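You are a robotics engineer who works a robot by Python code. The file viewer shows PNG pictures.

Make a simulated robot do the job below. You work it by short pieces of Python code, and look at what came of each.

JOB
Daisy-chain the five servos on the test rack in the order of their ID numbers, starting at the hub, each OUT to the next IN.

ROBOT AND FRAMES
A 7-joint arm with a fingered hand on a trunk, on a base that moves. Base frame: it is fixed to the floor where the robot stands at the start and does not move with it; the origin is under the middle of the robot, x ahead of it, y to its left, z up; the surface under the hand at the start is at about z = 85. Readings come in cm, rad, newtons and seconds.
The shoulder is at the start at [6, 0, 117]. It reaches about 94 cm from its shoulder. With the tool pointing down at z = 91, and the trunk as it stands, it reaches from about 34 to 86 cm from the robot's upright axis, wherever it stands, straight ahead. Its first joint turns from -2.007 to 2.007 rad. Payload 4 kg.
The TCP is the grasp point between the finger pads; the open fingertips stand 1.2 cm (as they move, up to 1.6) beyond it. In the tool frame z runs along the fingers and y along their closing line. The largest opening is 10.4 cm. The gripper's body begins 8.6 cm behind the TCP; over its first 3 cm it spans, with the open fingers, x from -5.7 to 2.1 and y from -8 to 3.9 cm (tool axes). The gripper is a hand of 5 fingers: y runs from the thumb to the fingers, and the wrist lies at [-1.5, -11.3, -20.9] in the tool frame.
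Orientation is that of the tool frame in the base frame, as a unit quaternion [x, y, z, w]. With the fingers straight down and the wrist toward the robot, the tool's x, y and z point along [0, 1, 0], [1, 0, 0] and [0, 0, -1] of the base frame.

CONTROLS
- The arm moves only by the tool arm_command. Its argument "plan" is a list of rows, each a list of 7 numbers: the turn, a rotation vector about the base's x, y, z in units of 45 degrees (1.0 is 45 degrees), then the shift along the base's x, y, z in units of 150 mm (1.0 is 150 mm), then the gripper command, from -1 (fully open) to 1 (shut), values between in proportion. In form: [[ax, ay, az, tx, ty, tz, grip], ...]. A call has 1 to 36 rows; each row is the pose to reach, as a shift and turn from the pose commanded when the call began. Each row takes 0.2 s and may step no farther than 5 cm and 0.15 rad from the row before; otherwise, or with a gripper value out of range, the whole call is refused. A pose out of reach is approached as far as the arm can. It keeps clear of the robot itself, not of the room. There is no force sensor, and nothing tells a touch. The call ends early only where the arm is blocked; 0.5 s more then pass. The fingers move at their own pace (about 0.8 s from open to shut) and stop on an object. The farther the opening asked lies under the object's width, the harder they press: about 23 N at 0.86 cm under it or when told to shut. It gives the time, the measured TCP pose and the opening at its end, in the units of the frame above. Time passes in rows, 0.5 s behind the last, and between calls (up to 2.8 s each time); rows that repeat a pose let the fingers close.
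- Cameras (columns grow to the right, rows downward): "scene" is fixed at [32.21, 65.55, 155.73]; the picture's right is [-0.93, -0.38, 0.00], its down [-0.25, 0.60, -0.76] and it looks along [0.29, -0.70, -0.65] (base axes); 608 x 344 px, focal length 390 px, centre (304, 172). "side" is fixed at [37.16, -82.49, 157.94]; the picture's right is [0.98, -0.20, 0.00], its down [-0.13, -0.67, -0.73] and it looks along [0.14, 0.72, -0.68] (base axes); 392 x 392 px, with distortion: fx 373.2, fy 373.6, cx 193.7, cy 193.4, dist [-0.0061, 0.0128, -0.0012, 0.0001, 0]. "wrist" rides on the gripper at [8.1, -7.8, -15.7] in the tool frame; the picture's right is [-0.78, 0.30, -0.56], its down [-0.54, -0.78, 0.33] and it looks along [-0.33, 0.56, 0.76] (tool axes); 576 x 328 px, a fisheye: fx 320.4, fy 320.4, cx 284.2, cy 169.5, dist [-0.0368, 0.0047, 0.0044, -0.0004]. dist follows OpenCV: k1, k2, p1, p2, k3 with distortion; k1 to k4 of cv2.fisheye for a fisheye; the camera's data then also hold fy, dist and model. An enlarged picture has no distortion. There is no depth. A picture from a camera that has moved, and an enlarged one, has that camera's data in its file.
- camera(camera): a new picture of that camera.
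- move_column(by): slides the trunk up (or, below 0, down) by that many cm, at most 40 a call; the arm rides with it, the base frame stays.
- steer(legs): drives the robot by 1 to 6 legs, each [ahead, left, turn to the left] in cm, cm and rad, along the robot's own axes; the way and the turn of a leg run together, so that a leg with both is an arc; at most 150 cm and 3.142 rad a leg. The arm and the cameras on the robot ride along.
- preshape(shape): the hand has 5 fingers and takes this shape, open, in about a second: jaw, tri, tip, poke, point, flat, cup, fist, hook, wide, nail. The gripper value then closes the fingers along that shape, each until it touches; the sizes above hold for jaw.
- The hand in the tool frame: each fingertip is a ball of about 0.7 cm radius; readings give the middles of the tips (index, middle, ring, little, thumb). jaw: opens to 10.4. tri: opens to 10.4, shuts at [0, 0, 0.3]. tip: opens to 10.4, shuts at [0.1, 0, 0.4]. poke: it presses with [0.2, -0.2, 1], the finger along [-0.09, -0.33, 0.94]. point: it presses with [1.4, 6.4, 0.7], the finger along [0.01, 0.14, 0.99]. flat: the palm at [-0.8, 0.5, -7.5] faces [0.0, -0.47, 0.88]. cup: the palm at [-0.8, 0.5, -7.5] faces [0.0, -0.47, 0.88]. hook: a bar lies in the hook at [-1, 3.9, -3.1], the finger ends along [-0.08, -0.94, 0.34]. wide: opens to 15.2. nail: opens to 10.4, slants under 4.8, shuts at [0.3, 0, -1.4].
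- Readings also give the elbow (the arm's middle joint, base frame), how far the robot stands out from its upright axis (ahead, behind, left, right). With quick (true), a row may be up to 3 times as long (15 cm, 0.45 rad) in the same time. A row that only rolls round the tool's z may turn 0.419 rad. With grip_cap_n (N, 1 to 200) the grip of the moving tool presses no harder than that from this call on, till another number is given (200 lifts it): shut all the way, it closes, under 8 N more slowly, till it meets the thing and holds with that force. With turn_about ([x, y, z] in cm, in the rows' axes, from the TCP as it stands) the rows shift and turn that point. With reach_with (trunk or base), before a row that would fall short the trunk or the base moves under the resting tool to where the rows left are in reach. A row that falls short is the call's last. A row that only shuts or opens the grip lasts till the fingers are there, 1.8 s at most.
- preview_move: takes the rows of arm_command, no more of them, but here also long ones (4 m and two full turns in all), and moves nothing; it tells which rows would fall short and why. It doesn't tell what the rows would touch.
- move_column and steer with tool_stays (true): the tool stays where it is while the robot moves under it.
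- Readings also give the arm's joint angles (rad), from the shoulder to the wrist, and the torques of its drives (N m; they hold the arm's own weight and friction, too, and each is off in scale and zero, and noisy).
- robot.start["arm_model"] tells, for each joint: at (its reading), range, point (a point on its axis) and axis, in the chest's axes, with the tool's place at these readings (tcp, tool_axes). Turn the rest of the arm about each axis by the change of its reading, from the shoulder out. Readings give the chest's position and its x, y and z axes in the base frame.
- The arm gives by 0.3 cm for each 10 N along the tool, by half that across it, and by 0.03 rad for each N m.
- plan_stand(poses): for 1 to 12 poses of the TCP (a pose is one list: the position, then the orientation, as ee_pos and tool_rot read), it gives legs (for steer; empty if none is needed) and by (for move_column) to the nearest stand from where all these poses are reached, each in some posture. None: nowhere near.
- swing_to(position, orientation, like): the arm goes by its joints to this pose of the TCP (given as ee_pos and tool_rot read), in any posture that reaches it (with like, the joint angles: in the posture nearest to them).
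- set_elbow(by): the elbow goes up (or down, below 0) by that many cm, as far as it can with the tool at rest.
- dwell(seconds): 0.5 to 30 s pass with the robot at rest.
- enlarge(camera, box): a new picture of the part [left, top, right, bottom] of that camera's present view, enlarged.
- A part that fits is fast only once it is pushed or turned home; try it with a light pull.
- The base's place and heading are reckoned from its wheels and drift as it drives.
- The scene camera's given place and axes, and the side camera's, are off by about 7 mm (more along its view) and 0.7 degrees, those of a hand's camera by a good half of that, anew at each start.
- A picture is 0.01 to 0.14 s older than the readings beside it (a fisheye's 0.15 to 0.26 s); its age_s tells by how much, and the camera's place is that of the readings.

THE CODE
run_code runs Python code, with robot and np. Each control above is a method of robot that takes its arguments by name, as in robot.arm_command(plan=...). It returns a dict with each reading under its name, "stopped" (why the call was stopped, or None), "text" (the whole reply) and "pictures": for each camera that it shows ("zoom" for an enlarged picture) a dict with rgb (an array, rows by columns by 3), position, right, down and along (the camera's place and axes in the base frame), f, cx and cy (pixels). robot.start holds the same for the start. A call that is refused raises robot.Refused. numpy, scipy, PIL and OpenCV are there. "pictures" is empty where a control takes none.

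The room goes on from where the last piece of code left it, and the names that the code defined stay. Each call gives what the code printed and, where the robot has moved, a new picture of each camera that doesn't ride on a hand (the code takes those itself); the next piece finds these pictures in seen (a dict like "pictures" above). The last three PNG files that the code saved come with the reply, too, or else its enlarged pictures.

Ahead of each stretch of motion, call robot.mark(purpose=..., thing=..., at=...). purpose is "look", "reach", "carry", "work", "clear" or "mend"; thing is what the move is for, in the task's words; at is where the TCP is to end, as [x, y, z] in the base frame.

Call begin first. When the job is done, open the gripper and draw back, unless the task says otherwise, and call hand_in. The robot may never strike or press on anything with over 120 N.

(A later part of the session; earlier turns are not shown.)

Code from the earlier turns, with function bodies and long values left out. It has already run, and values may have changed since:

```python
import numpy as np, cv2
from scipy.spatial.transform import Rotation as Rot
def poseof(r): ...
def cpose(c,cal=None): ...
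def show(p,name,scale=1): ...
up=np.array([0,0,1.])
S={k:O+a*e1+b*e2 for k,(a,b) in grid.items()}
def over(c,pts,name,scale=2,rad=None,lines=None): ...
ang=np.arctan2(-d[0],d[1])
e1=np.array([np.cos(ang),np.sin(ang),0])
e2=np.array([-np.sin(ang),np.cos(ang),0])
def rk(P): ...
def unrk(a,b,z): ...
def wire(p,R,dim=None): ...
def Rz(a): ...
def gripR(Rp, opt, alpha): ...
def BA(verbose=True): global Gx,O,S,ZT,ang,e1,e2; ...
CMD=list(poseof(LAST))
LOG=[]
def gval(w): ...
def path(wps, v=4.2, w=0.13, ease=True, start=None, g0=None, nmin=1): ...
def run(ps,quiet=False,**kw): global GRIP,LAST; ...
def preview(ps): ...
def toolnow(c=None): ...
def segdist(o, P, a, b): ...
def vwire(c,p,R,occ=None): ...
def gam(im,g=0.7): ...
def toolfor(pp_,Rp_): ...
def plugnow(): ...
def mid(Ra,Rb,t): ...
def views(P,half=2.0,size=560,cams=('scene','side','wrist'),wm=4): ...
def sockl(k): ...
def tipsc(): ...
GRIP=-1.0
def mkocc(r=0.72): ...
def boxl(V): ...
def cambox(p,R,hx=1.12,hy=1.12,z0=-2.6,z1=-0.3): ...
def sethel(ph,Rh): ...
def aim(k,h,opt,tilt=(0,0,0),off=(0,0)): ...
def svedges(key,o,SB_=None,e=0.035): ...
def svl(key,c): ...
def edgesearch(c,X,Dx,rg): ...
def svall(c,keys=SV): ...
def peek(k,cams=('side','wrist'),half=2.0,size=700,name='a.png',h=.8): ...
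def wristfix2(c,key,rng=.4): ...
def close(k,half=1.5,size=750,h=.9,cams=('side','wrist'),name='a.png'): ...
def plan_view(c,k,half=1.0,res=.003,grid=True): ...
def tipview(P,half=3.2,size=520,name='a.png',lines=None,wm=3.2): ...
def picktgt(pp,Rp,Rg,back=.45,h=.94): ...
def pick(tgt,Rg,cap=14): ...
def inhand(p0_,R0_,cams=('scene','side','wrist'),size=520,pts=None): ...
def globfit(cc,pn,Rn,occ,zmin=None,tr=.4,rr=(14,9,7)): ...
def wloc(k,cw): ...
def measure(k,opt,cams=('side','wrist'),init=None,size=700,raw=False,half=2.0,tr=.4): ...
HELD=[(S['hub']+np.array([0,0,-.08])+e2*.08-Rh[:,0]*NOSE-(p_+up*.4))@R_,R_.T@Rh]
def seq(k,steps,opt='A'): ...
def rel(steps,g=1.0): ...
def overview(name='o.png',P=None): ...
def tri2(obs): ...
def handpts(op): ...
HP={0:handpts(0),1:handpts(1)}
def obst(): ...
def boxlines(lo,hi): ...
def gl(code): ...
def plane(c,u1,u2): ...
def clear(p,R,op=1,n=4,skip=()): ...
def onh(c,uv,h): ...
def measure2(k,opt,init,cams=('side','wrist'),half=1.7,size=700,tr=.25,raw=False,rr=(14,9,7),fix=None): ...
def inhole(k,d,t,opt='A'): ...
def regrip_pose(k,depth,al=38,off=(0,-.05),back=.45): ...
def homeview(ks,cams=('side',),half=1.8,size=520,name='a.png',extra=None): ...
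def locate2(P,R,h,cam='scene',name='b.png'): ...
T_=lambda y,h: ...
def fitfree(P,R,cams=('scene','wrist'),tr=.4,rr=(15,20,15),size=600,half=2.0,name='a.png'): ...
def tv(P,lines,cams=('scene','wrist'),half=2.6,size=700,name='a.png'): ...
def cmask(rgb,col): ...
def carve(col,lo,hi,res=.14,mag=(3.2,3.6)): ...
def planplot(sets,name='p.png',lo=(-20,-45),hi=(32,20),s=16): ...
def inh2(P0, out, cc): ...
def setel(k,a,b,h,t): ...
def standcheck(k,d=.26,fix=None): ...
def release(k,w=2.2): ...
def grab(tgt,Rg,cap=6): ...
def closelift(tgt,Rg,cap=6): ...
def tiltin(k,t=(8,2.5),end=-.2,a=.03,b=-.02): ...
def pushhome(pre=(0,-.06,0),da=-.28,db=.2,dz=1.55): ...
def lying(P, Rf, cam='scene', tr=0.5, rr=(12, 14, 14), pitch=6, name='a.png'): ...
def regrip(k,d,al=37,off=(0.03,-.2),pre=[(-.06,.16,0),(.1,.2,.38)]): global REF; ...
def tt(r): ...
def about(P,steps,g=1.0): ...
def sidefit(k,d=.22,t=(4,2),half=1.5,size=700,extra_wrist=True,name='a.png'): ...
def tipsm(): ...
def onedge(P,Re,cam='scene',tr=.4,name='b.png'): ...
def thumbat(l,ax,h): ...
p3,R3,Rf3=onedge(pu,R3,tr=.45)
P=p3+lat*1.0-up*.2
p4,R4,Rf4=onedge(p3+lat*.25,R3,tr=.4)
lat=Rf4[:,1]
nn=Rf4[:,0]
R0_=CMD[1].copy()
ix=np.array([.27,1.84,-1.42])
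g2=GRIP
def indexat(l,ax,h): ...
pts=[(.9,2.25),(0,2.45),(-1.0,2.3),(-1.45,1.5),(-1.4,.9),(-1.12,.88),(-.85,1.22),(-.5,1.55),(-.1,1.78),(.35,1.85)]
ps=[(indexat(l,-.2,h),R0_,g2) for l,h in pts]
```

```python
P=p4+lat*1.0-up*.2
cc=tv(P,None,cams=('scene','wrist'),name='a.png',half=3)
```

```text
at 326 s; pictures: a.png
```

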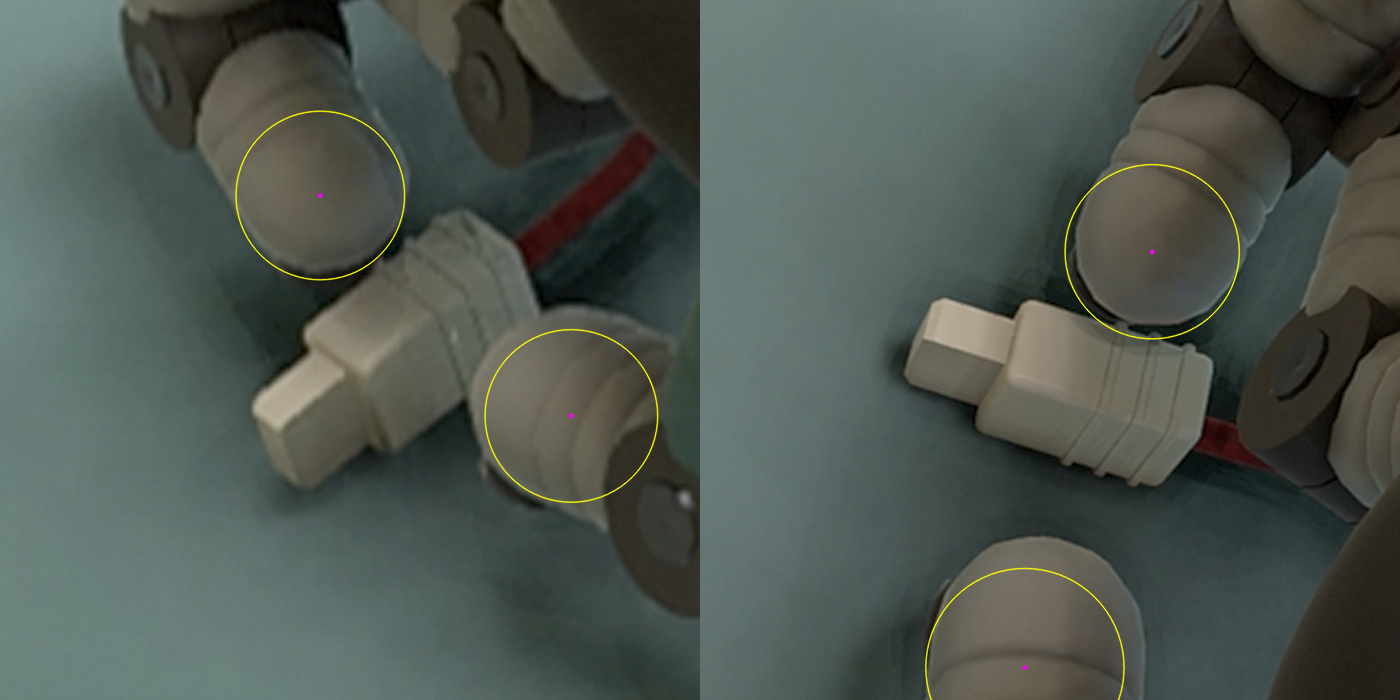

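```python
R5=Rz(ang+np.radians(50))@Rot.from_rotvec([-np.pi/2,0,0]).as_matrix()
p5,R5,Rf5=onedge(p4+lat*1.1,R5,tr=.45)
TB=np.array([.1,0,.35])
def tipclear(p,R,n=4,skip=()):
    P,r,nm=HP[0]; m=np.array([x not in('index','thumb','nails') for x in nm]); HP['t']=(P[m],r[m],[x for x,y in zip(nm,m) if y]); return clear(p,R,'t',n,skip)
for al in (30,35,40):
    Rg=gripR(Rf5,'A',al); tgt=p5*[1,1,0]+up*(ZT+.78)-.38*Rf5[:,0]-Rg@TB; print(al,tipclear(tgt,Rg))
RfI=np.array([-up,np.cross(-e1,-up),-e1]).T
for kk in ('4out','5in'):
    for al in (35,40):
        Ri=gripR(RfI,'A',al); ti=S[kk]+up*1.2-.15*e1-Ri@TB; print(kk,al,tipclear(ti,Ri,5),np.array([rk(x)-[0,0,ZT] for x in cambox(ti,Ri)]).mean(0).round(1))
        print(robot.plan_stand(poses=[[*map(float,ti),*map(float,Rot.from_matrix(Ri).as_quat())]])['text'].replace('\n',' '))
```

```text
plug [18.321  1.685 85.628] yaw 53.6 pitch 1.5 off edge 0.3 -0.42
30 [(1.82, 'phub', 'palm2'), (1.93, 'table', 'ring'), (2.54, 'plate', 'little'), (2.62, 'HUB', 'little')]
35 [(1.27, 'phub', 'palm2'), (1.49, 'table', 'little'), (1.98, 'plate', 'little'), (2.38, 'HUB', 'palm2')]
40 [(0.8, 'phub', 'palm2'), (0.93, 'table', 'little'), (1.43, 'plate', 'little'), (1.8, 'HUB', 'palm2')]
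4out 35 [(1.91, 'p4in', 'middle'), (3.19, 'ID4', 'middle'), (3.72, 'ID4h', 'middle'), (3.96, 'cap', 'palm1'), (4.01, 'ID5', 'palm1')] [-10.1 -21.7   7.8]
legs: [] by: 0.0
4out 40 [(1.93, 'p4in', 'middle'), (3.34, 'ID4', 'middle'), (3.88, 'ID4h', 'middle'), (4.4, 'ID4f', 'middle'), (4.65, 'ID5', 'palm1')] [ -9.7 -21.7   9.4]
legs: [] by: 0.0
5in 35 [(3.44, 'ID5', 'middle'), (4.11, 'cap', 'middle'), (4.15, 'ID5h', 'middle'), (4.44, 'ID5f', 'middle'), (4.56, 'p1out', 'middle')] [-19.1 -19.1   7.8]
legs: [] by: 0.0
5in 40 [(3.61, 'ID5', 'middle'), (4.17, 'cap', 'middle'), (4.35, 'ID5h', 'middle'), (4.57, 'p1out', 'middle'), (4.58, 'ID5f', 'middle')] [-18.7 -19.1   9.4]
legs: [] by: 0.0
at 326 s; pictures: scene, side, b.png
```

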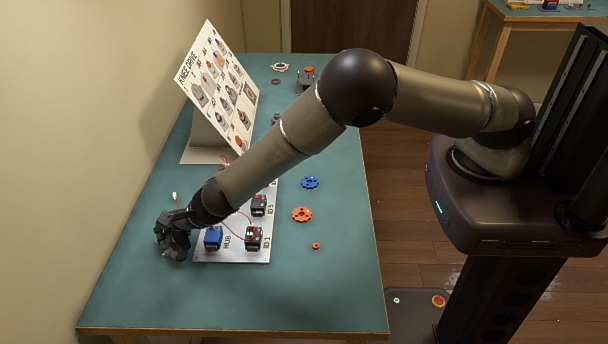

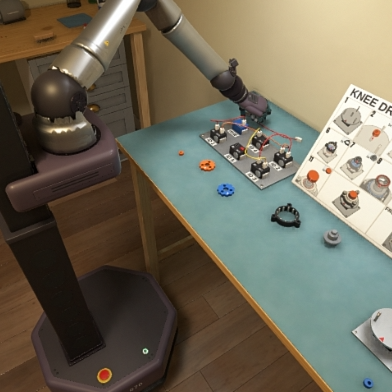

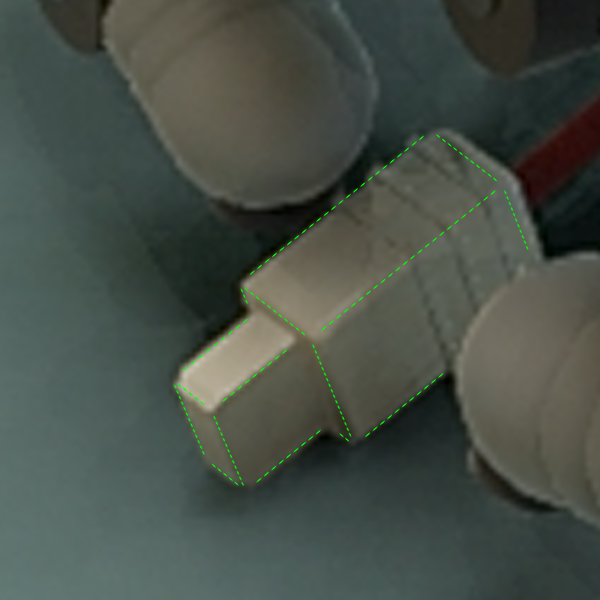

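```python
Rg=gripR(Rf5,'A',35); tgt=p5*[1,1,0]+up*(ZT+.78)-.36*Rf5[:,0]-Rg@TB
p0_,R0_=CMD[0].copy(),CMD[1].copy()
robot.mark(purpose='reach',thing='red plug, on its broad faces',at=[float(x) for x in tgt])
run(path([(p0_+up*1.5,mid(R0_,Rg,.25),GRIP),(tgt+up*3.2,Rg,GRIP)],v=1.5,w=.11,ease=False),quiet=True)
r=robot.preshape(shape='tip'); LAST=r; LOG.append(r); GRIP=-1.0; print(r['text'][:900])
g2=gval(2.0)
run([(tgt+up*2.9,Rg,gval(7)),(tgt+up*2.5,Rg,gval(4)),(tgt+up*2.0,Rg,g2),(tgt+up*1.5,Rg,g2)])
print(np.array(LAST['fingertips']))
```

```text
clock: 327.9
ee_pos: [81.04, 25.76, 89.37]
tool_rot: [0.756, 0.581, 0.24, -0.184]
gripper_width: 10.08
shape: tip
fingertips: [[0.04, 5.87, 0.32], [-0.8, -0.32, -4.66], [-2.53, -0.68, -5.53], [-3.63, -0.76, -6.16], [0.1, -5.83, 0.1]]
joint angles: [-0.45, 1.107, -0.541, 1.574, 2.62, 0.391, -1.323]
joint torques: [-0.14, -24.85, -4.97, -3.2, 0.32, 0.51, 0.02]
elbow: [44.13, 18.46, 132.52]
trunk travel left (down, up): [-75.0, 24.0]
robot x, y, heading: [17.21, -6.32, 0.364]
stands out: [77.2, 27.6, 27.6, 27.6]
chest position: [17.21, -6.46, 116.89]
chest axes: [[0.934, 0.3573, -0.002], [-0.3573, 0.934, -0.0011], [0.0014, 0.0017, 1.0]]
t 329.3 tcp [17.897  1.107 87.62 ] err [-0.043 -0.061  0.134] rot [ 0.18 -0.09  0.03] w 2.56 tips [0.12, 1.79, 0.43] [-0.03, -2.29, 0.27] 
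 q [-0.459, 1.157, -0.555, 1.559, 2.656, 0.419, -1.326] tau [-0.43, -24.57, -5.43, -3.3, 0.4, 0.49, 0.02] elbow [-19.   8. 131.]
["joints allow a turn about the tool's z of: [5.585, -3.142]"]
[[ 0.12  1.79  0.43]
 [-0.8  -0.32 -4.66]
 [-2.53 -0.68 -5.53]
 [-3.63 -0.76 -6.16]
 [-0.03 -2.29  0.27]]
at 329 s; pictures: scene, side
```

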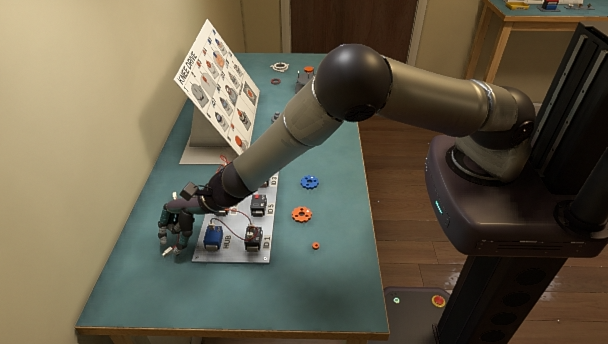

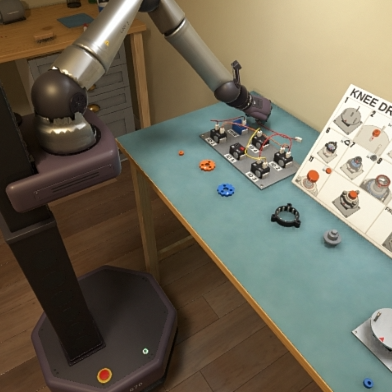

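```python
cc=tv(p5+up*1.5,wire(p5,R5),cams=('scene','wrist'),name='a.png',half=4.5,size=800)
print(((tipsm()[[0,4]]-p5)@Rf5).round(2),tipsm()[[0,4]][:,2]-ZT)
```

```text
[[-0.37 -1.79  1.71]
 [-0.59  2.29  1.75]] [2.362 2.404]
at 329 s; pictures: a.png
```

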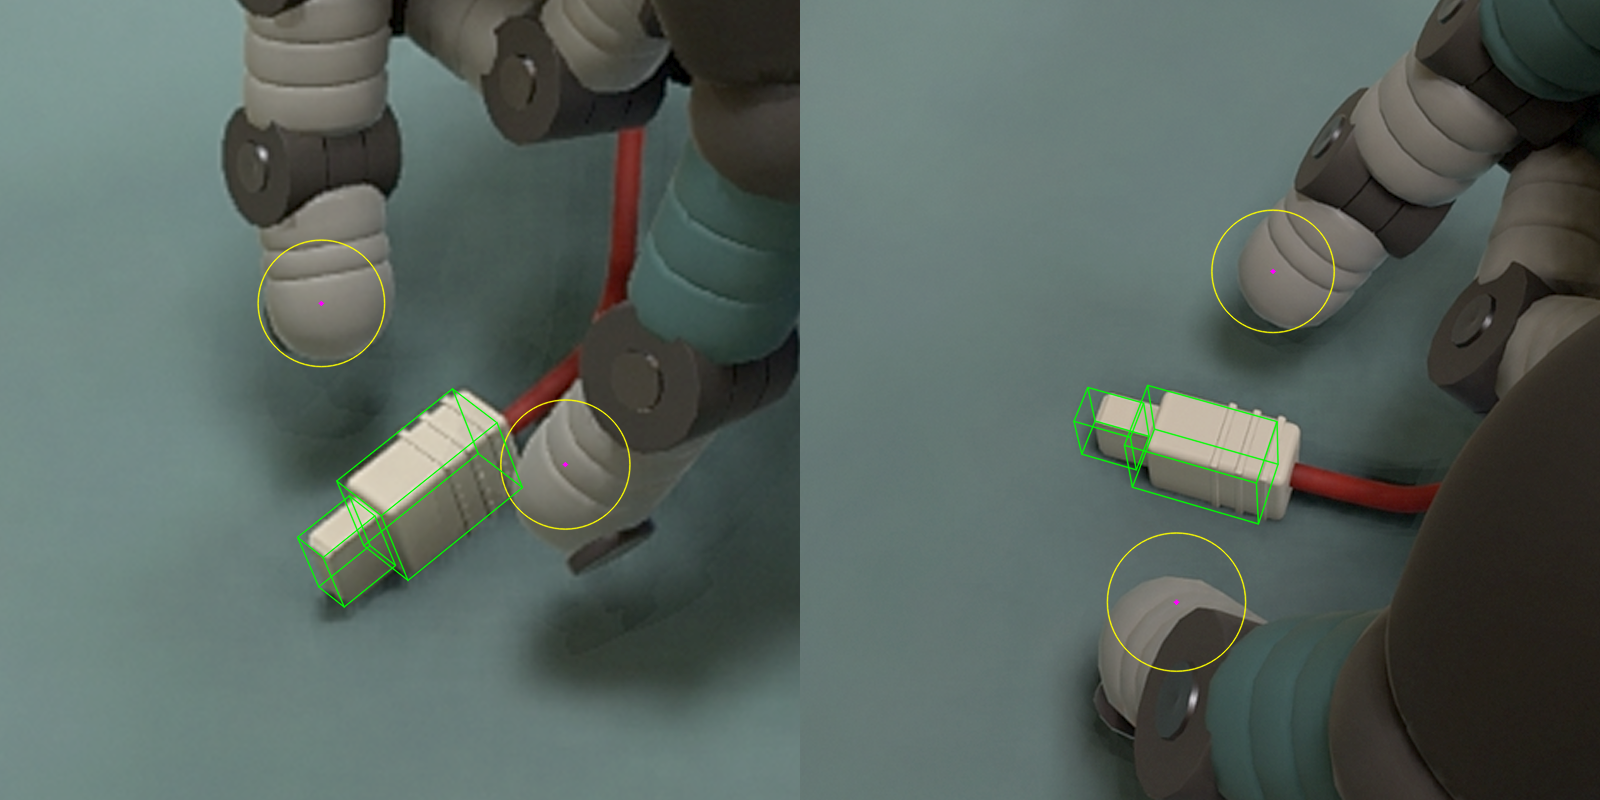

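```python
run([(tgt+up*.8+.05*Rf5[:,0],Rg,GRIP),(tgt+up*.2+.05*Rf5[:,0],Rg,GRIP),(tgt-up*.08+.05*Rf5[:,0],Rg,GRIP)])
print(((tipsm()[[0,4]]-p5)@Rf5).round(2),tipsm()[[0,4]][:,2]-ZT)
```

```text
t 330.3 tcp [17.863  1.131 86.26 ] err [-0.106 -0.078  0.354] rot [ 0.18 -0.09  0.03] w 2.18 tips [-0.03, 1.58, 0.34] [0.12, -1.8, 0.31] 
 q [-0.464, 1.197, -0.564, 1.541, 2.684, 0.435, -1.326] tau [0.06, -23.28, -4.12, -2.9, 0.05, 0.3, -0.04] elbow [-18.   9. 130.]
["joints allow a turn about the tool's z of: [5.585, -3.316]"]
[[-0.55 -1.54  0.34]
 [-0.44  1.84  0.45]] [0.989 1.098]
at 330 s; pictures: scene, side
```

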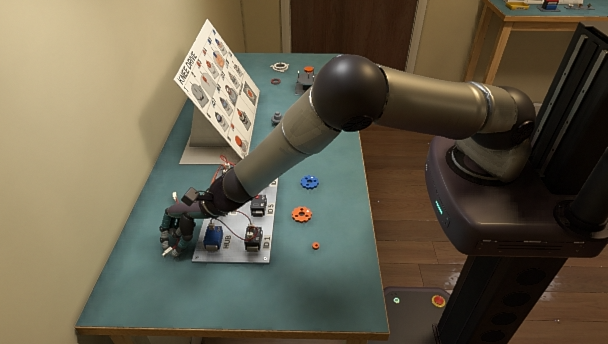

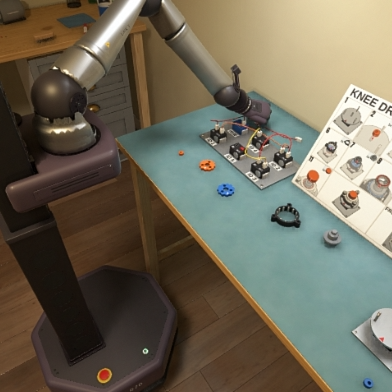

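```python
cc=tv(p5+up*.3,wire(p5,R5),cams=('scene','wrist'),name='a.png',half=2.8,size=750)
```

```text
at 330 s; pictures: a.png
```

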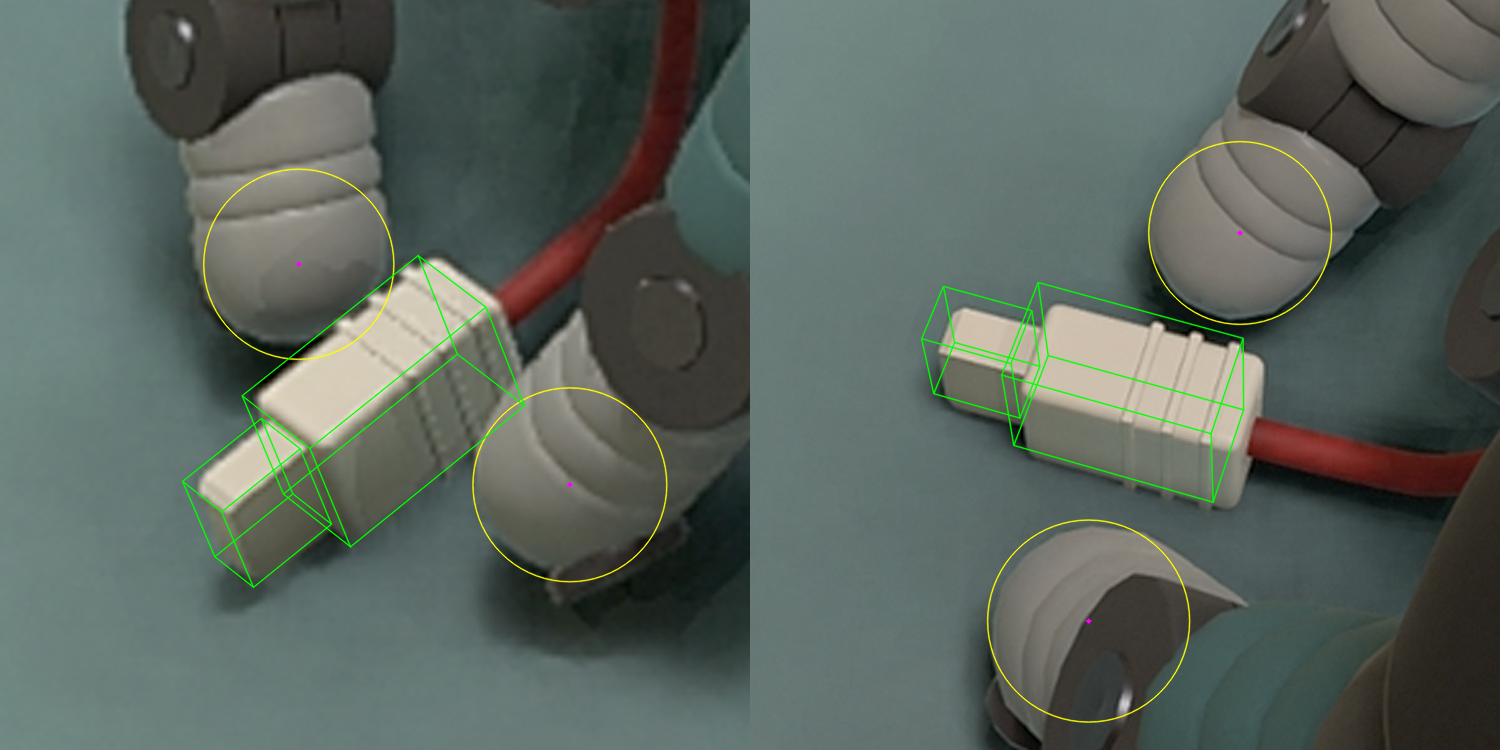

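```python
t2=CMD[0]-up*.08
robot.mark(purpose='carry',thing='red plug to ID4 OUT',at=[float(x) for x in S['4out']+up*2.5])
run([(t2,Rg,GRIP),(t2,Rg,1.0),(t2+up*.5,Rg,1.0),(t2+up*1.3,Rg,1.0),(t2+up*2.3,Rg,1.0)],grip_cap_n=12)
```

```text
t 331.9 tcp [17.972  1.163 88.29 ] err [ 0.003 -0.045  0.164] rot [-0.05 -0.09 -0.16] w 0.55 tips [0.07, 0.78, 0.36] [0.04, -1.0, 0.19] 
 q [-0.461, 1.138, -0.557, 1.566, 2.632, 0.407, -1.309] tau [0.13, -25.56, -4.91, -3.01, 0.28, 0.52, 0.03] elbow [-19.   8. 132.]
["joints allow a turn about the tool's z of: [5.585, -3.142]"]
at 332 s; pictures: scene, side
```

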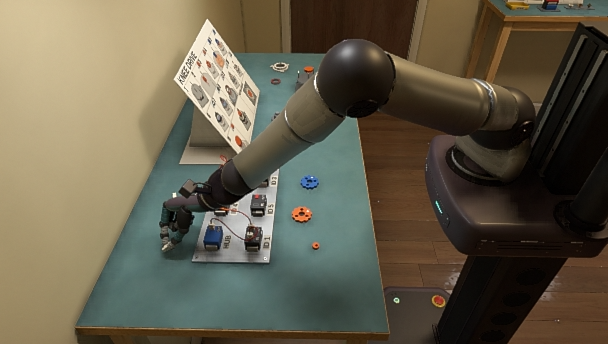

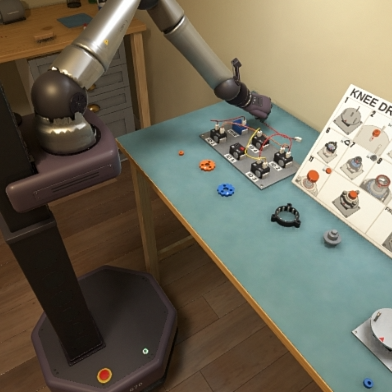

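```python
P0=p5-.13*Rf5[:,0]+.1*Rf5[:,1]+up*1.9
def mkocc(r=0.72):
    p,R=toolnow(); f=np.array(LAST['fingertips']); i,t=f[0],f[4]
    if LAST['shape']=='nail':
        i,t=i+[0,0,.1],t+[0,0,.1]
        caps=[(i,i+[0,1.5,-1.0],r),(t,t+[0,-2.2,0],r+.08),(t+[0,-2.2,0],t+[0.4,-2.0,-3.2],r+.2),(i+[0,.2,.6],i+[0,.2,.6],.42),(t+[0,0,.55],t+[0,0,.55],.45)]
    else:
        caps=[(i,i+[0.1,1.1,-1.4],r+.03),(i+[0.1,1.1,-1.4],i+[0.3,2.2,-3.6],r+.15),(t,t+[0,-1.5,-1.4],r+.08),(t+[0,-1.5,-1.4],t+[0.2,-2.6,-4.6],r+.3)]
    caps=[(R@a+p,R@b+p,rr) for a,b,rr in caps]
    return lambda o,P:any(segdist(o,P,a,b)<rr for a,b,rr in caps)
out,cc=fitfree(P0,R5,cams=('scene','wrist'),size=750,half=2.4)
print(np.array(LAST['fingertips'])[[0,4]])
```

```text
scene [18.     1.668 87.49 ] rel rot [ 1.5 -4.3 -2.7] -0.43
wrist [17.676  1.636 88.043] rel rot [-0.5 -3.5 -3.3] -0.42
[[ 0.07  0.78  0.36]
 [ 0.04 -1.    0.19]]
at 332 s; pictures: a.png
```

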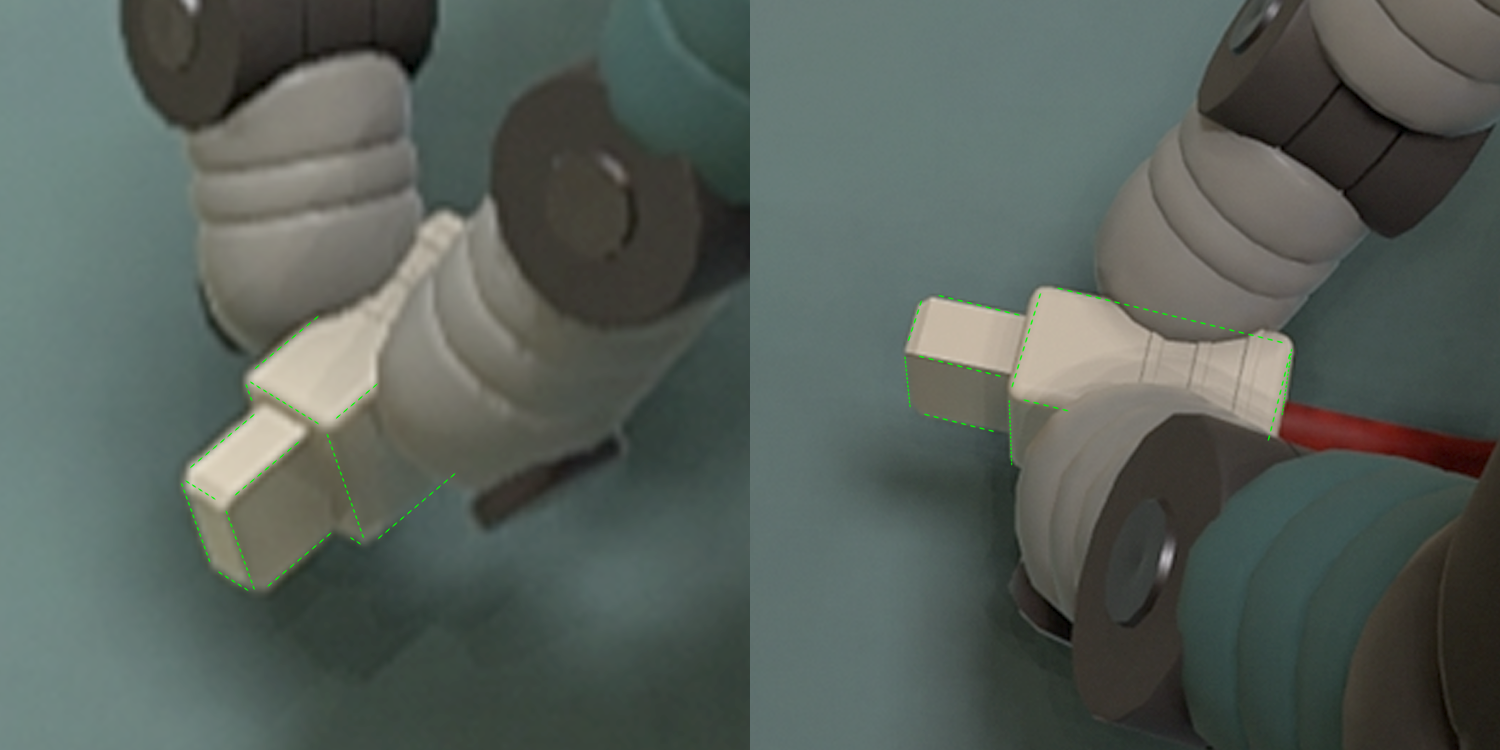

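```python
pm,Rm=poseof(LAST)
def tri(ca,pa_,cb,pb_):
    oa,ob=cpose(ca)[0],cpose(cb)[0]; da=(pa_-oa)/np.linalg.norm(pa_-oa); db=(pb_-ob)/np.linalg.norm(pb_-ob)
    t=np.linalg.lstsq(np.c_[da,-db],ob-oa,rcond=None)[0]; return oa+da*t[0],ob+db*t[1]
A_,B_=tri(cc[0],out[0][0],cc[1],out[1][0]); print(rk(A_),rk(B_),'in tool',(A_-pm)@Rm,(B_-pm)@Rm,'wrist only',(out[1][0]-pm)@Rm)
cw=views(pm+Rm@np.array([0,1,-2]),4.5,800,cams=('scene','wrist'),wm=2.2)
show(np.hstack([gam(c['rgb']) for c in cw]),'a.png')
```

```text
[18.074  1.539 87.327] [17.994  1.535 87.293] in tool [-0.255 -0.144  0.997] [-0.315 -0.206  0.995] wrist only [ 0.026 -0.52   0.319]
at 332 s; pictures: a.png
```

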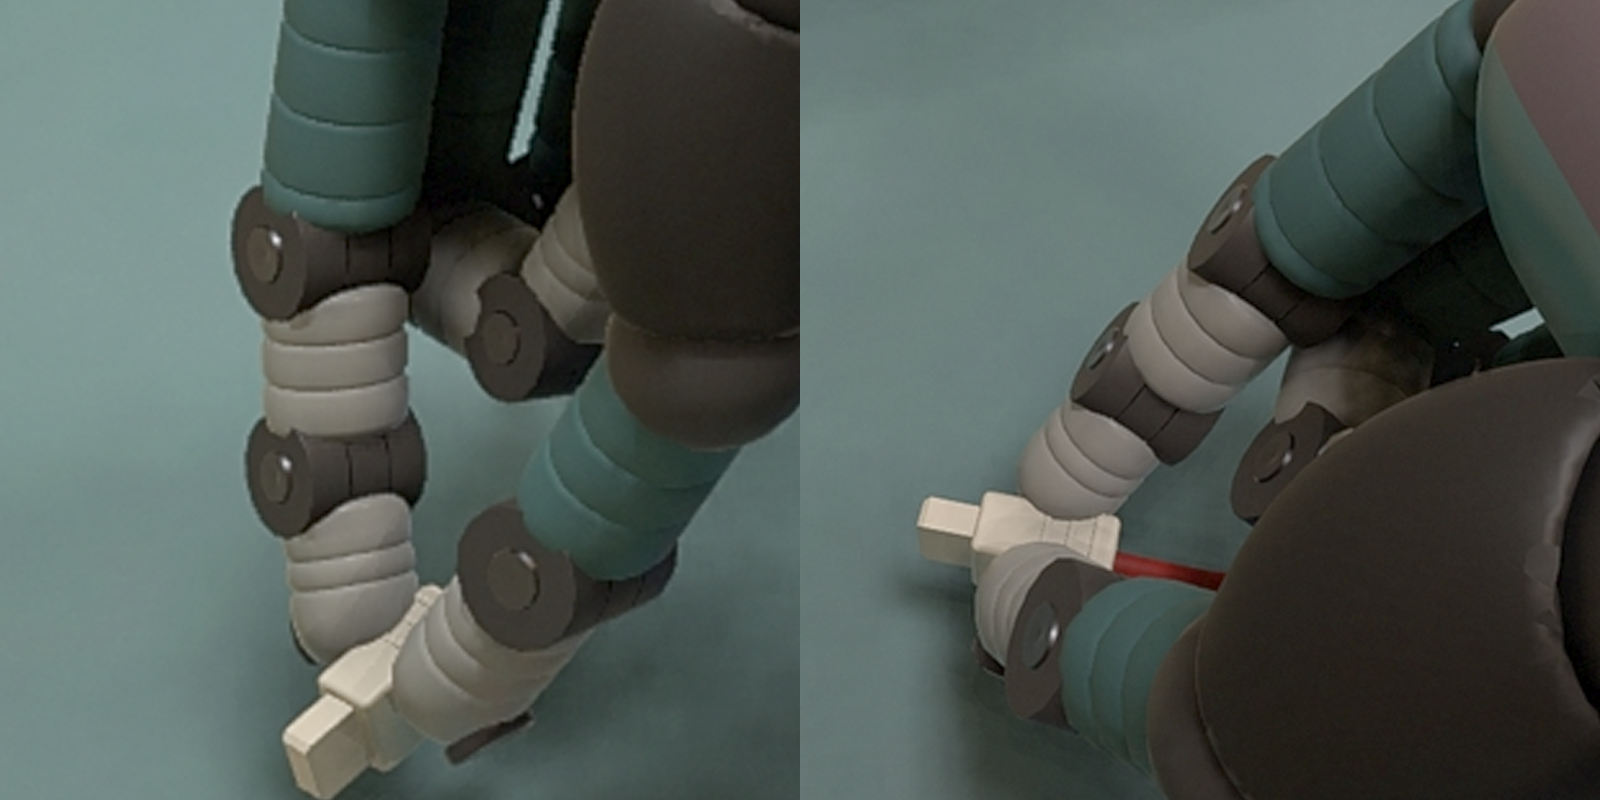

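```python
o=cpose(cc[0])[0]; ph=o+(out[0][0]-o)*(87.68-o[2])/(out[0][0][2]-o[2]); Rh=mid(out[0][1],out[1][1],.6)
h0=(ph-pm)@Rm; print('in tool',h0,'tips in plug',((tipsm()[[0,4]]-ph)@Rh).round(2).tolist())
h0[1]=-.11; HELD[0]=h0; HELD[1]=Rm.T@Rh; print(np.degrees(Rot.from_matrix(HELD[1]).as_rotvec()), 'alpha',np.degrees(np.arctan2(HELD[1][2,0],HELD[1][0,0])))
# clearance model for the tip shape
P_,r_,nm_=HP[0]; keep=np.array([x not in('index','thumb','nails','middle','ring','little') for x in nm_])
def chain(pts,rs,name):
    P=[];r=[]
    for i in range(len(pts)-1):
        for t in np.linspace(0,1,5): P.append(np.array(pts[i])*(1-t)+np.array(pts[i+1])*t); r.append(rs[i]*(1-t)+rs[i+1]*t)
    return P,r,[name]*len(P)
def tipmodel(y):
    cs=[chain([(.07,y,.36),(.2,y+.95,-1.05),(.35,2.9+(y-.8)*.5,-3),(.55,3.4,-7.2)],[.72,.8,.87,1.05],'index'),chain([(.04,-y-.15,.22),(.1,-y-1.7,-1.2),(.2,-4.1-(y-.8)*.4,-4.6),(0,-3.8,-9.5)],[.75,.92,1.2,1.7],'thumb'),
        chain([(-.8,-.32,-4.66),(-1,.6,-3.1),(-1.15,3,-3.1),(-1.1,3.9,-7.2)],[.72,.8,.87,1.05],'middle'),chain([(-2.53,-.68,-5.53),(-2.65,0,-3.9),(-2.75,2.8,-3.6),(-2.8,3.5,-7.6)],[.72,.8,.87,1.05],'ring'),
        chain([(-3.63,-.76,-6.16),(-3.9,-.3,-4.6),(-4.2,1.8,-4.4),(-4.4,2.6,-8.2)],[.68,.75,.8,1],'little'),([np.array([.07,y+.3,.9]),np.array([.04,-y-.45,.8])],[.38,.38],['nails']*2)]
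    return np.array(list(P_[keep])+[p for c in cs for p in c[0]]),np.array(list(r_[keep])+[x for c in cs for x in c[1]]),[x for x,y_ in zip(nm_,keep) if y_]+[x for c in cs for x in c[2]]
HP[2]=tipmodel(.8); HP[3]=tipmodel(1.6)
def WE(a,b,h,yaw,pitch=0,g=1.0):
    Rp_=Rz(ang+np.radians(yaw))@Rot.from_rotvec([0,np.radians(pitch),0]).as_matrix()@Rot.from_rotvec([-np.pi/2,0,0]).as_matrix()
    return (*toolfor(unrk(a,b,ZT+h),Rp_),g)
k='4out'
pA,RA=aim(k,.7,'B',tilt=(0,3,0),off=(0.0,-.05))
wps=[WE(17.3,0,8,62,3),WE(15,-4.5,13,105,25),WE(13,-10,12.5,152,62),(pA+2.2*e1-.2*e2+3*up,RA,1.0),(pA+.6*e1+1.0*up,RA,1.0),(pA,RA,1.0)]
ps=path(wps,v=2.8,w=.115); print(len(ps)); preview(ps)
FAR=unrk(21.4,-17.3,ZT+.6)
for i,(p,R,g_) in enumerate(ps):
    pl=p+R@HELD[0]; print(i,(rk(pl)-[0,0,ZT]).round(1),round(np.linalg.norm(pl-(R@HELD[1])[:,0]*.8-FAR),1),clear(p,R,2,3))
print(clear(*aim(k,-.71,'B'),2,6))
Gy=carve('yellow',(-6,-30,3),(16,-5,15)); planplot([Gy],lo=(-8,-30),hi=(20,6),s=28)
```

```text
in tool [ 0.054 -0.439  0.781] tips in plug [[-0.3, -0.38, -1.2], [-0.3, -0.48, 0.59]]
[ 89.078 -29.154  23.433] alpha 33.39824686609736
27
every row is in reach
fingertips at the last pose, as now bent (base frame): [[77.3, 9.7, 91.2], [74.2, 7.0, 95.2], [74.8, 6.7, 96.9], [75.0, 6.6, 98.1], [77.9, 8.0, 91.3]]
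0 [17.9  1.2  4.1] 18.6 [(3.65, 'table', 'nails'), (3.86, 'phub', 'little'), (3.98, 'HUB', 'little')]
1 [17.6  0.5  6.7] 18.7 [(5.25, 'phub', 'little'), (5.76, 'HUB', 'thumb'), (6.26, 'table', 'nails')]
2 [17.1 -0.3  8.6] 18.7 [(6.38, 'phub', 'thumb'), (6.93, 'HUB', 'thumb'), (7.94, 'p4in', 'little')]
3 [16.8 -1.   9.7] 18.7 [(6.76, 'phub', 'thumb'), (7.67, 'HUB', 'nails'), (8.7, 'p4in', 'little')]
4 [16.4 -1.6 10.6] 18.8 [(7.28, 'phub', 'thumb'), (8.17, 'HUB', 'nails'), (9.25, 'HUBf', 'nails')]
5 [16.1 -2.2 11.5] 18.9 [(7.71, 'phub', 'nails'), (8.66, 'HUB', 'nails'), (9.76, 'HUBf', 'nails')]
6 [15.8 -2.8 12.1] 18.9 [(8.03, 'phub', 'nails'), (9.08, 'HUB', 'nails'), (10.19, 'HUBf', 'nails')]
7 [15.6 -3.3 12.6] 18.9 [(8.27, 'phub', 'nails'), (9.39, 'HUB', 'nails'), (10.51, 'HUBf', 'nails')]
8 [15.3 -3.9 12.9] 18.8 [(8.44, 'phub', 'nails'), (9.58, 'HUB', 'nails'), (10.24, 'p4in', 'nails')]
9 [15.  -4.5 13. ] 18.6 [(8.51, 'phub', 'nails'), (9.64, 'HUB', 'nails'), (9.81, 'p4in', 'nails')]
10 [14.8 -5.1 13. ] 18.3 [(8.54, 'phub', 'nails'), (9.34, 'p4in', 'nails'), (9.63, 'HUB', 'nails')]
11 [14.5 -5.7 13. ] 18.1 [(8.63, 'phub', 'nails'), (8.91, 'p4in', 'nails'), (9.68, 'HUB', 'nails')]
12 [14.3 -6.3 12.9] 17.8 [(8.52, 'p4in', 'nails'), (8.79, 'phub', 'nails'), (9.58, 'ID4', 'nails')]
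13 [14.1 -6.9 12.9] 17.6 [(8.19, 'p4in', 'nails'), (8.99, 'phub', 'nails'), (9.32, 'ID4', 'nails')]
14 [13.9 -7.5 12.8] 17.4 [(7.91, 'p4in', 'nails'), (9.11, 'ID4', 'nails'), (9.25, 'phub', 'nails')]
15 [13.7 -8.1 12.8] 17.1 [(7.68, 'p4in', 'nails'), (8.95, 'ID4', 'nails'), (9.45, 'phub', 'index')]
16 [13.5 -8.7 12.7] 16.9 [(7.51, 'p4in', 'nails'), (8.84, 'ID4', 'nails'), (9.49, 'phub', 'index')]
17 [13.3 -9.3 12.6] 16.8 [(7.39, 'p4in', 'nails'), (8.75, 'ID4', 'nails'), (9.56, 'phub', 'index')]
18 [13.  -9.9 12.5] 16.6 [(7.28, 'p4in', 'nails'), (8.65, 'ID4', 'nails'), (9.66, 'phub', 'index')]
19 [ 12.8 -10.5  12.3] 16.4 [(7.09, 'p4in', 'nails'), (8.44, 'ID4', 'nails'), (9.56, 'ID4f', 'nails')]
20 [ 12.5 -11.2  12. ] 16.0 [(6.73, 'p4in', 'thumb'), (8.04, 'ID4', 'nails'), (9.16, 'ID4f', 'nails')]
21 [ 12.3 -11.9  11.4] 15.6 [(6.24, 'p4in', 'thumb'), (7.46, 'ID4', 'nails'), (8.58, 'ID4f', 'nails')]
22 [ 12.  -12.5  10.7] 15.1 [(5.46, 'p4in', 'index'), (6.71, 'ID4', 'thumb'), (7.81, 'ID4f', 'thumb')]
23 [ 11.6 -13.    9.8] 14.6 [(4.54, 'p4in', 'index'), (5.76, 'ID4', 'thumb'), (6.68, 'p2in', 'thumb')]
24 [ 11.1 -13.4   8.6] 14.1 [(3.36, 'p4in', 'index'), (4.51, 'ID4', 'thumb'), (5.38, 'p2in', 'thumb')]
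25 [  9.7 -13.2   6.9] 14.3 [(1.54, 'p4in', 'nails'), (2.81, 'ID4', 'thumb'), (3.8, 'ID4h', 'thumb')]
26 [  9.1 -13.2   5.9] 14.3 [(0.77, 'p4in', 'nails'), (1.76, 'ID4', 'thumb'), (2.57, 'ID4h', 'thumb')]
[(0.12, 'p4in', 'index'), (0.32, 'ID4', 'thumb'), (1.32, 'ID4h', 'index'), (1.38, 'ID4f', 'thumb'), (3.38, 'plate', 'thumb'), (3.43, 'ID2', 'thumb')]
at 332 s; pictures: scene, side, p.png
```

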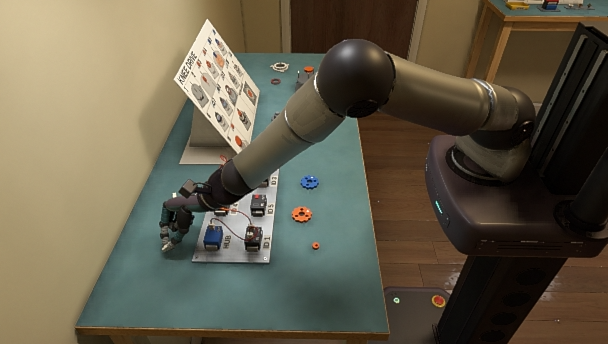

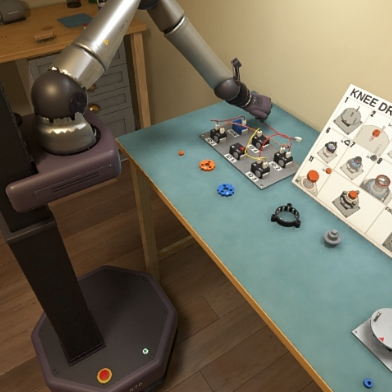

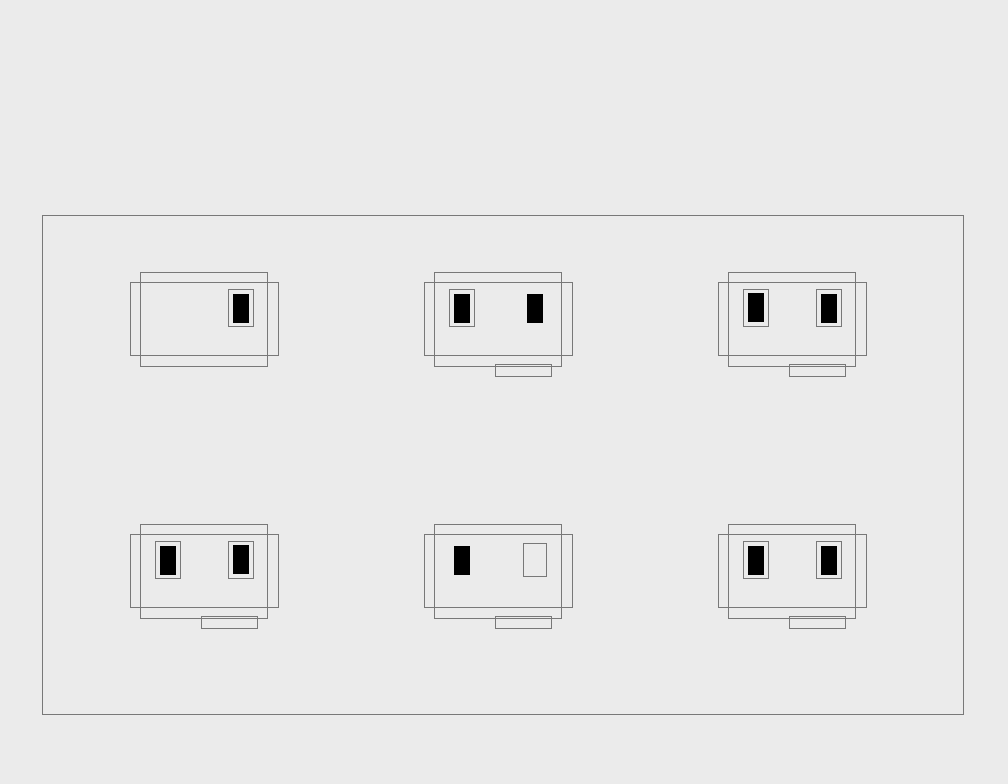

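```python
HELD[0]=np.array([.15,-.11,.72])
pA,RA=aim(k,.7,'B',tilt=(0,3,0),off=(0.0,-.08))
wps=[WE(17.5,-1.8,7.8,62,3),WE(15.5,-7,12,105,25),WE(13,-11.3,11.8,152,62),(pA+2.2*e1-.3*e2+3*up,RA,1.0),(pA+.6*e1-.1*e2+1.0*up,RA,1.0),(pA,RA,1.0)]
ps=path(wps,v=2.8,w=.115); ps=ps[:-1]+[((ps[-2][0]*.3+pA*.7),RA,1.0),(pA,RA,1.0)]
print(min(clear(p,R,2,1)[0] for p,R,_ in ps[:-3]))
robot.mark(purpose='carry',thing='red plug to ID4 OUT',at=[float(x) for x in pA])
run(ps)
```

```text
(3.46, 'table', 'nails')
t 338.3 tcp [  8.519 -13.165  91.61 ] err [-0.069 -0.051  0.198] rot [-0.    0.15  0.07] w 0.45 tips [0.09, 0.67, 0.4] [-0.01, -0.86, 0.33] 
 q [-0.421, 1.824, -1.429, 1.693, 2.861, 1.995, -3.014] tau [0.18, -21.5, -8.41, 0.94, 1.04, 0.41, 0.07] elbow [-16.   8. 108.]
["joints allow a turn about the tool's z of: [1.571, 0.0]"]
at 338 s; pictures: scene, side
```

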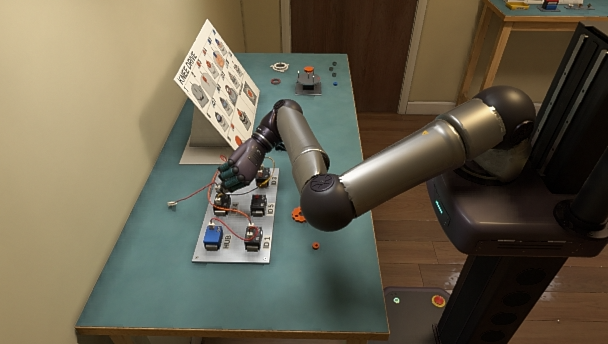

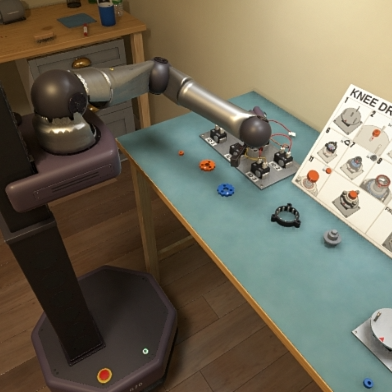

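```python
overview(P=unrk(11,-12,ZT+4))
pn,Rn=plugnow(); cc=views(S[k]+up*1.4,2.4,640,wm=4)
show(np.hstack([over(dict(c,rgb=gam(c['rgb'])),tipsc()[[0,4]],None,1,.72,vwire(c,pn,Rn,mkocc())+sockl(k)) for c in cc]),'a.png')
```

```text
at 340 s; pictures: o.png, a.png
```

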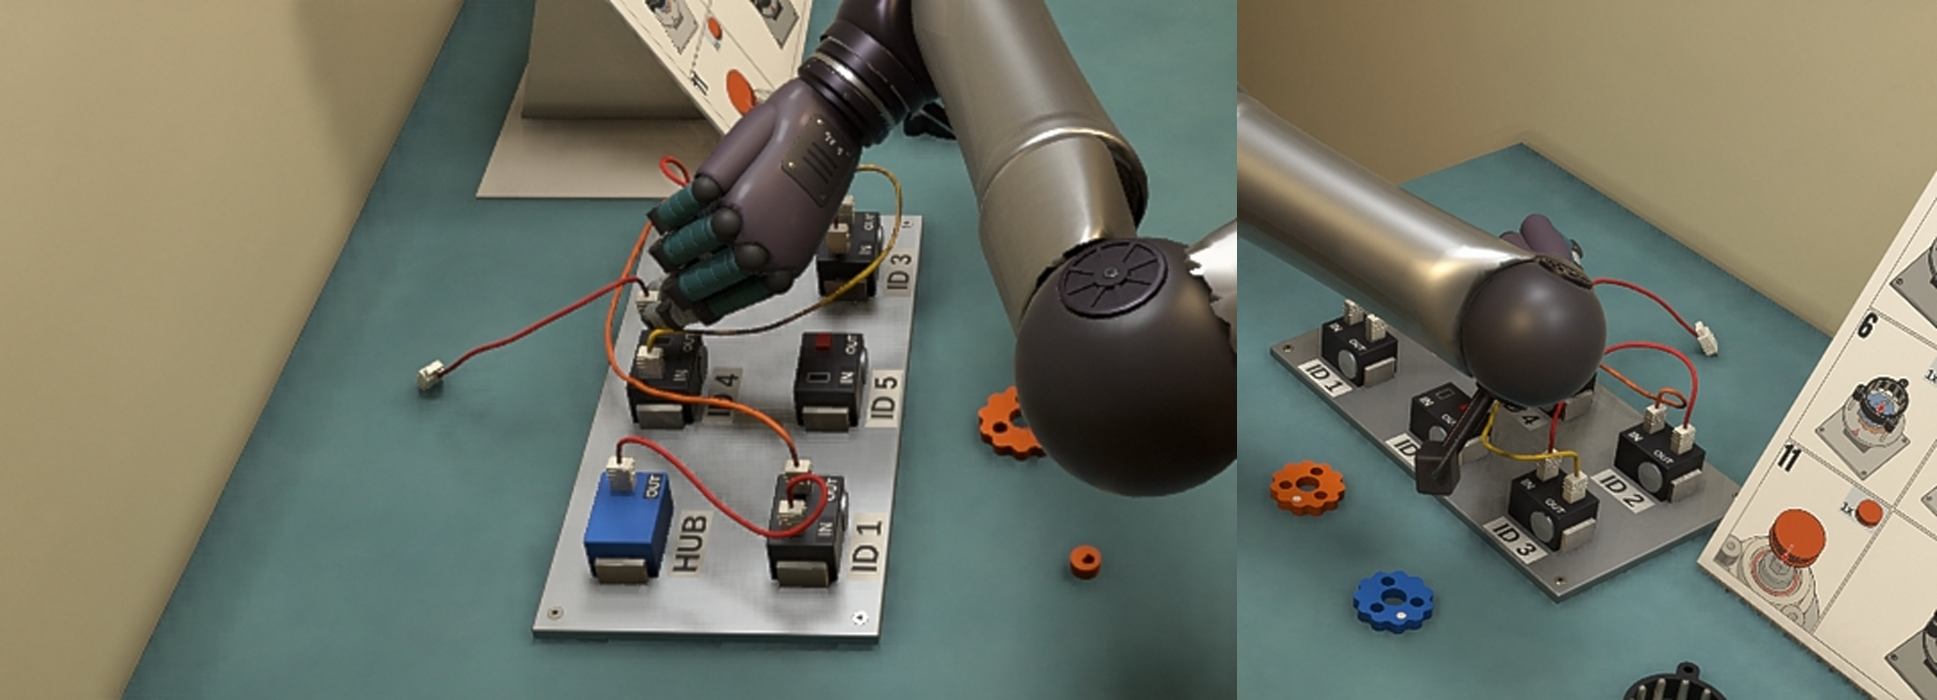

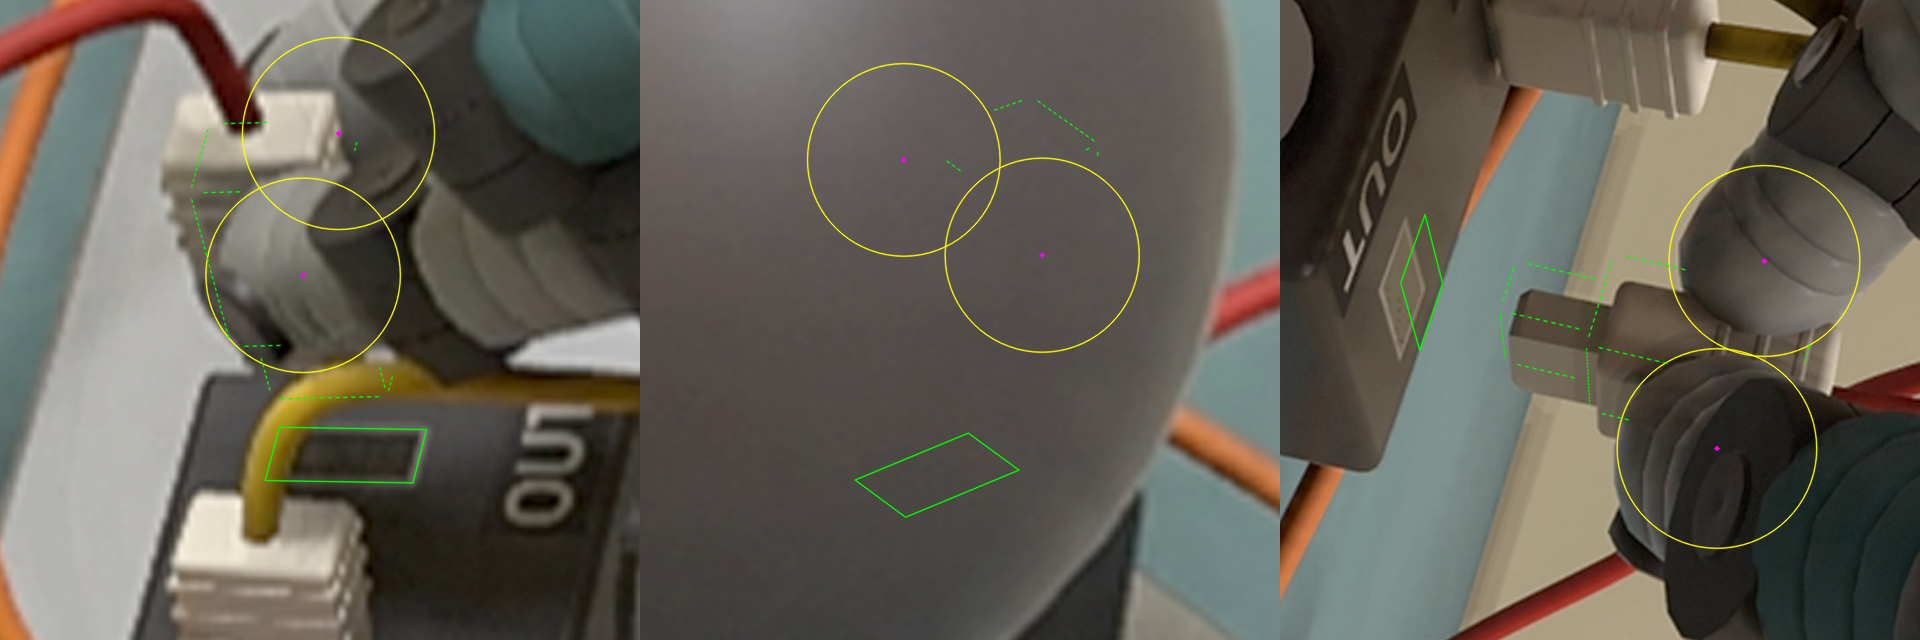

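```python
pn,Rn=plugnow()
ph,Rh,cc=measure(k,'B',cams=('scene','wrist'),init=(pn+.15*e1-.1*e2+.15*up,Rn),raw=True,half=2.0,tr=.35)
print('tips in plug frame',((tipsm()[[0,4]]-ph)@Rh).round(2).tolist())
print([ (j['range']) for j in robot.start['arm_model']['joints']] if isinstance(robot.start['arm_model'],dict) and 'joints' in robot.start['arm_model'] else robot.start['arm_model'])
```

```text
wrist shift [ 0.001 -0.092 -0.174] far [ 0.03 -0.06 -0.12] score 0.84
wrist shift [0.008 0.011 0.05 ] score -0.23
nose tip a,b,h [ 0.163 -0.104  0.909] rot about a,b,z [ 0.1  4.2 -0.4]
{'n': [85, 96], 'med': 0.005, 'shift': array([0., 0., 0.])} -0.88
nose tip a,b,h [ 0.157 -0.11   0.917] rot about a,b,z [ 0.1  4.1 -0.6]
tips in plug frame [[-0.24, -0.51, -0.74], [-0.26, -0.48, 0.8]]
{'at': [0.10891, 0.00384, -0.22899, 2.02423, 0.40579, 0.5318, -0.62797], 'range': [[-1.95477, 1.95477], [-0.31416, 2.70526], [-2.56563, 2.56563], [0.03491, 2.6529], [-2.86234, 2.86234], [-2.00713, 2.00713], [-3.00197, 3.00197]], 'point': [[5.92, -0.04, -9.98], [5.91, -0.05, 0.02], [5.95, -0.06, 10.52], [6.02, -0.08, 35.02], [15.5, -3.41, 30.08], [35.66, -10.5, 19.58], [39.87, -10.5, 14.0]], 'axis': [[0.0007, 0.0004, -1.0], [0.1088, 0.9941, 0.0005], [0.0031, -0.0008, 1.0], [0.3316, 0.9434, -0.0002], [0.8467, -0.2978, -0.4409], [0.4689, 0.8091, 0.3541], [0.6024, 0.0002, -0.7982]], 'slides': [False, False, False, False, False, False, False], 'tcp': [47.02, -8.99, -1.33], 'tool_axes': [[0.0, 1.0, 0.0003], [1.0, 0.0, 0.0007], [0.0007, 0.0003, -1.0]]}
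at 340 s; pictures: a.png
```

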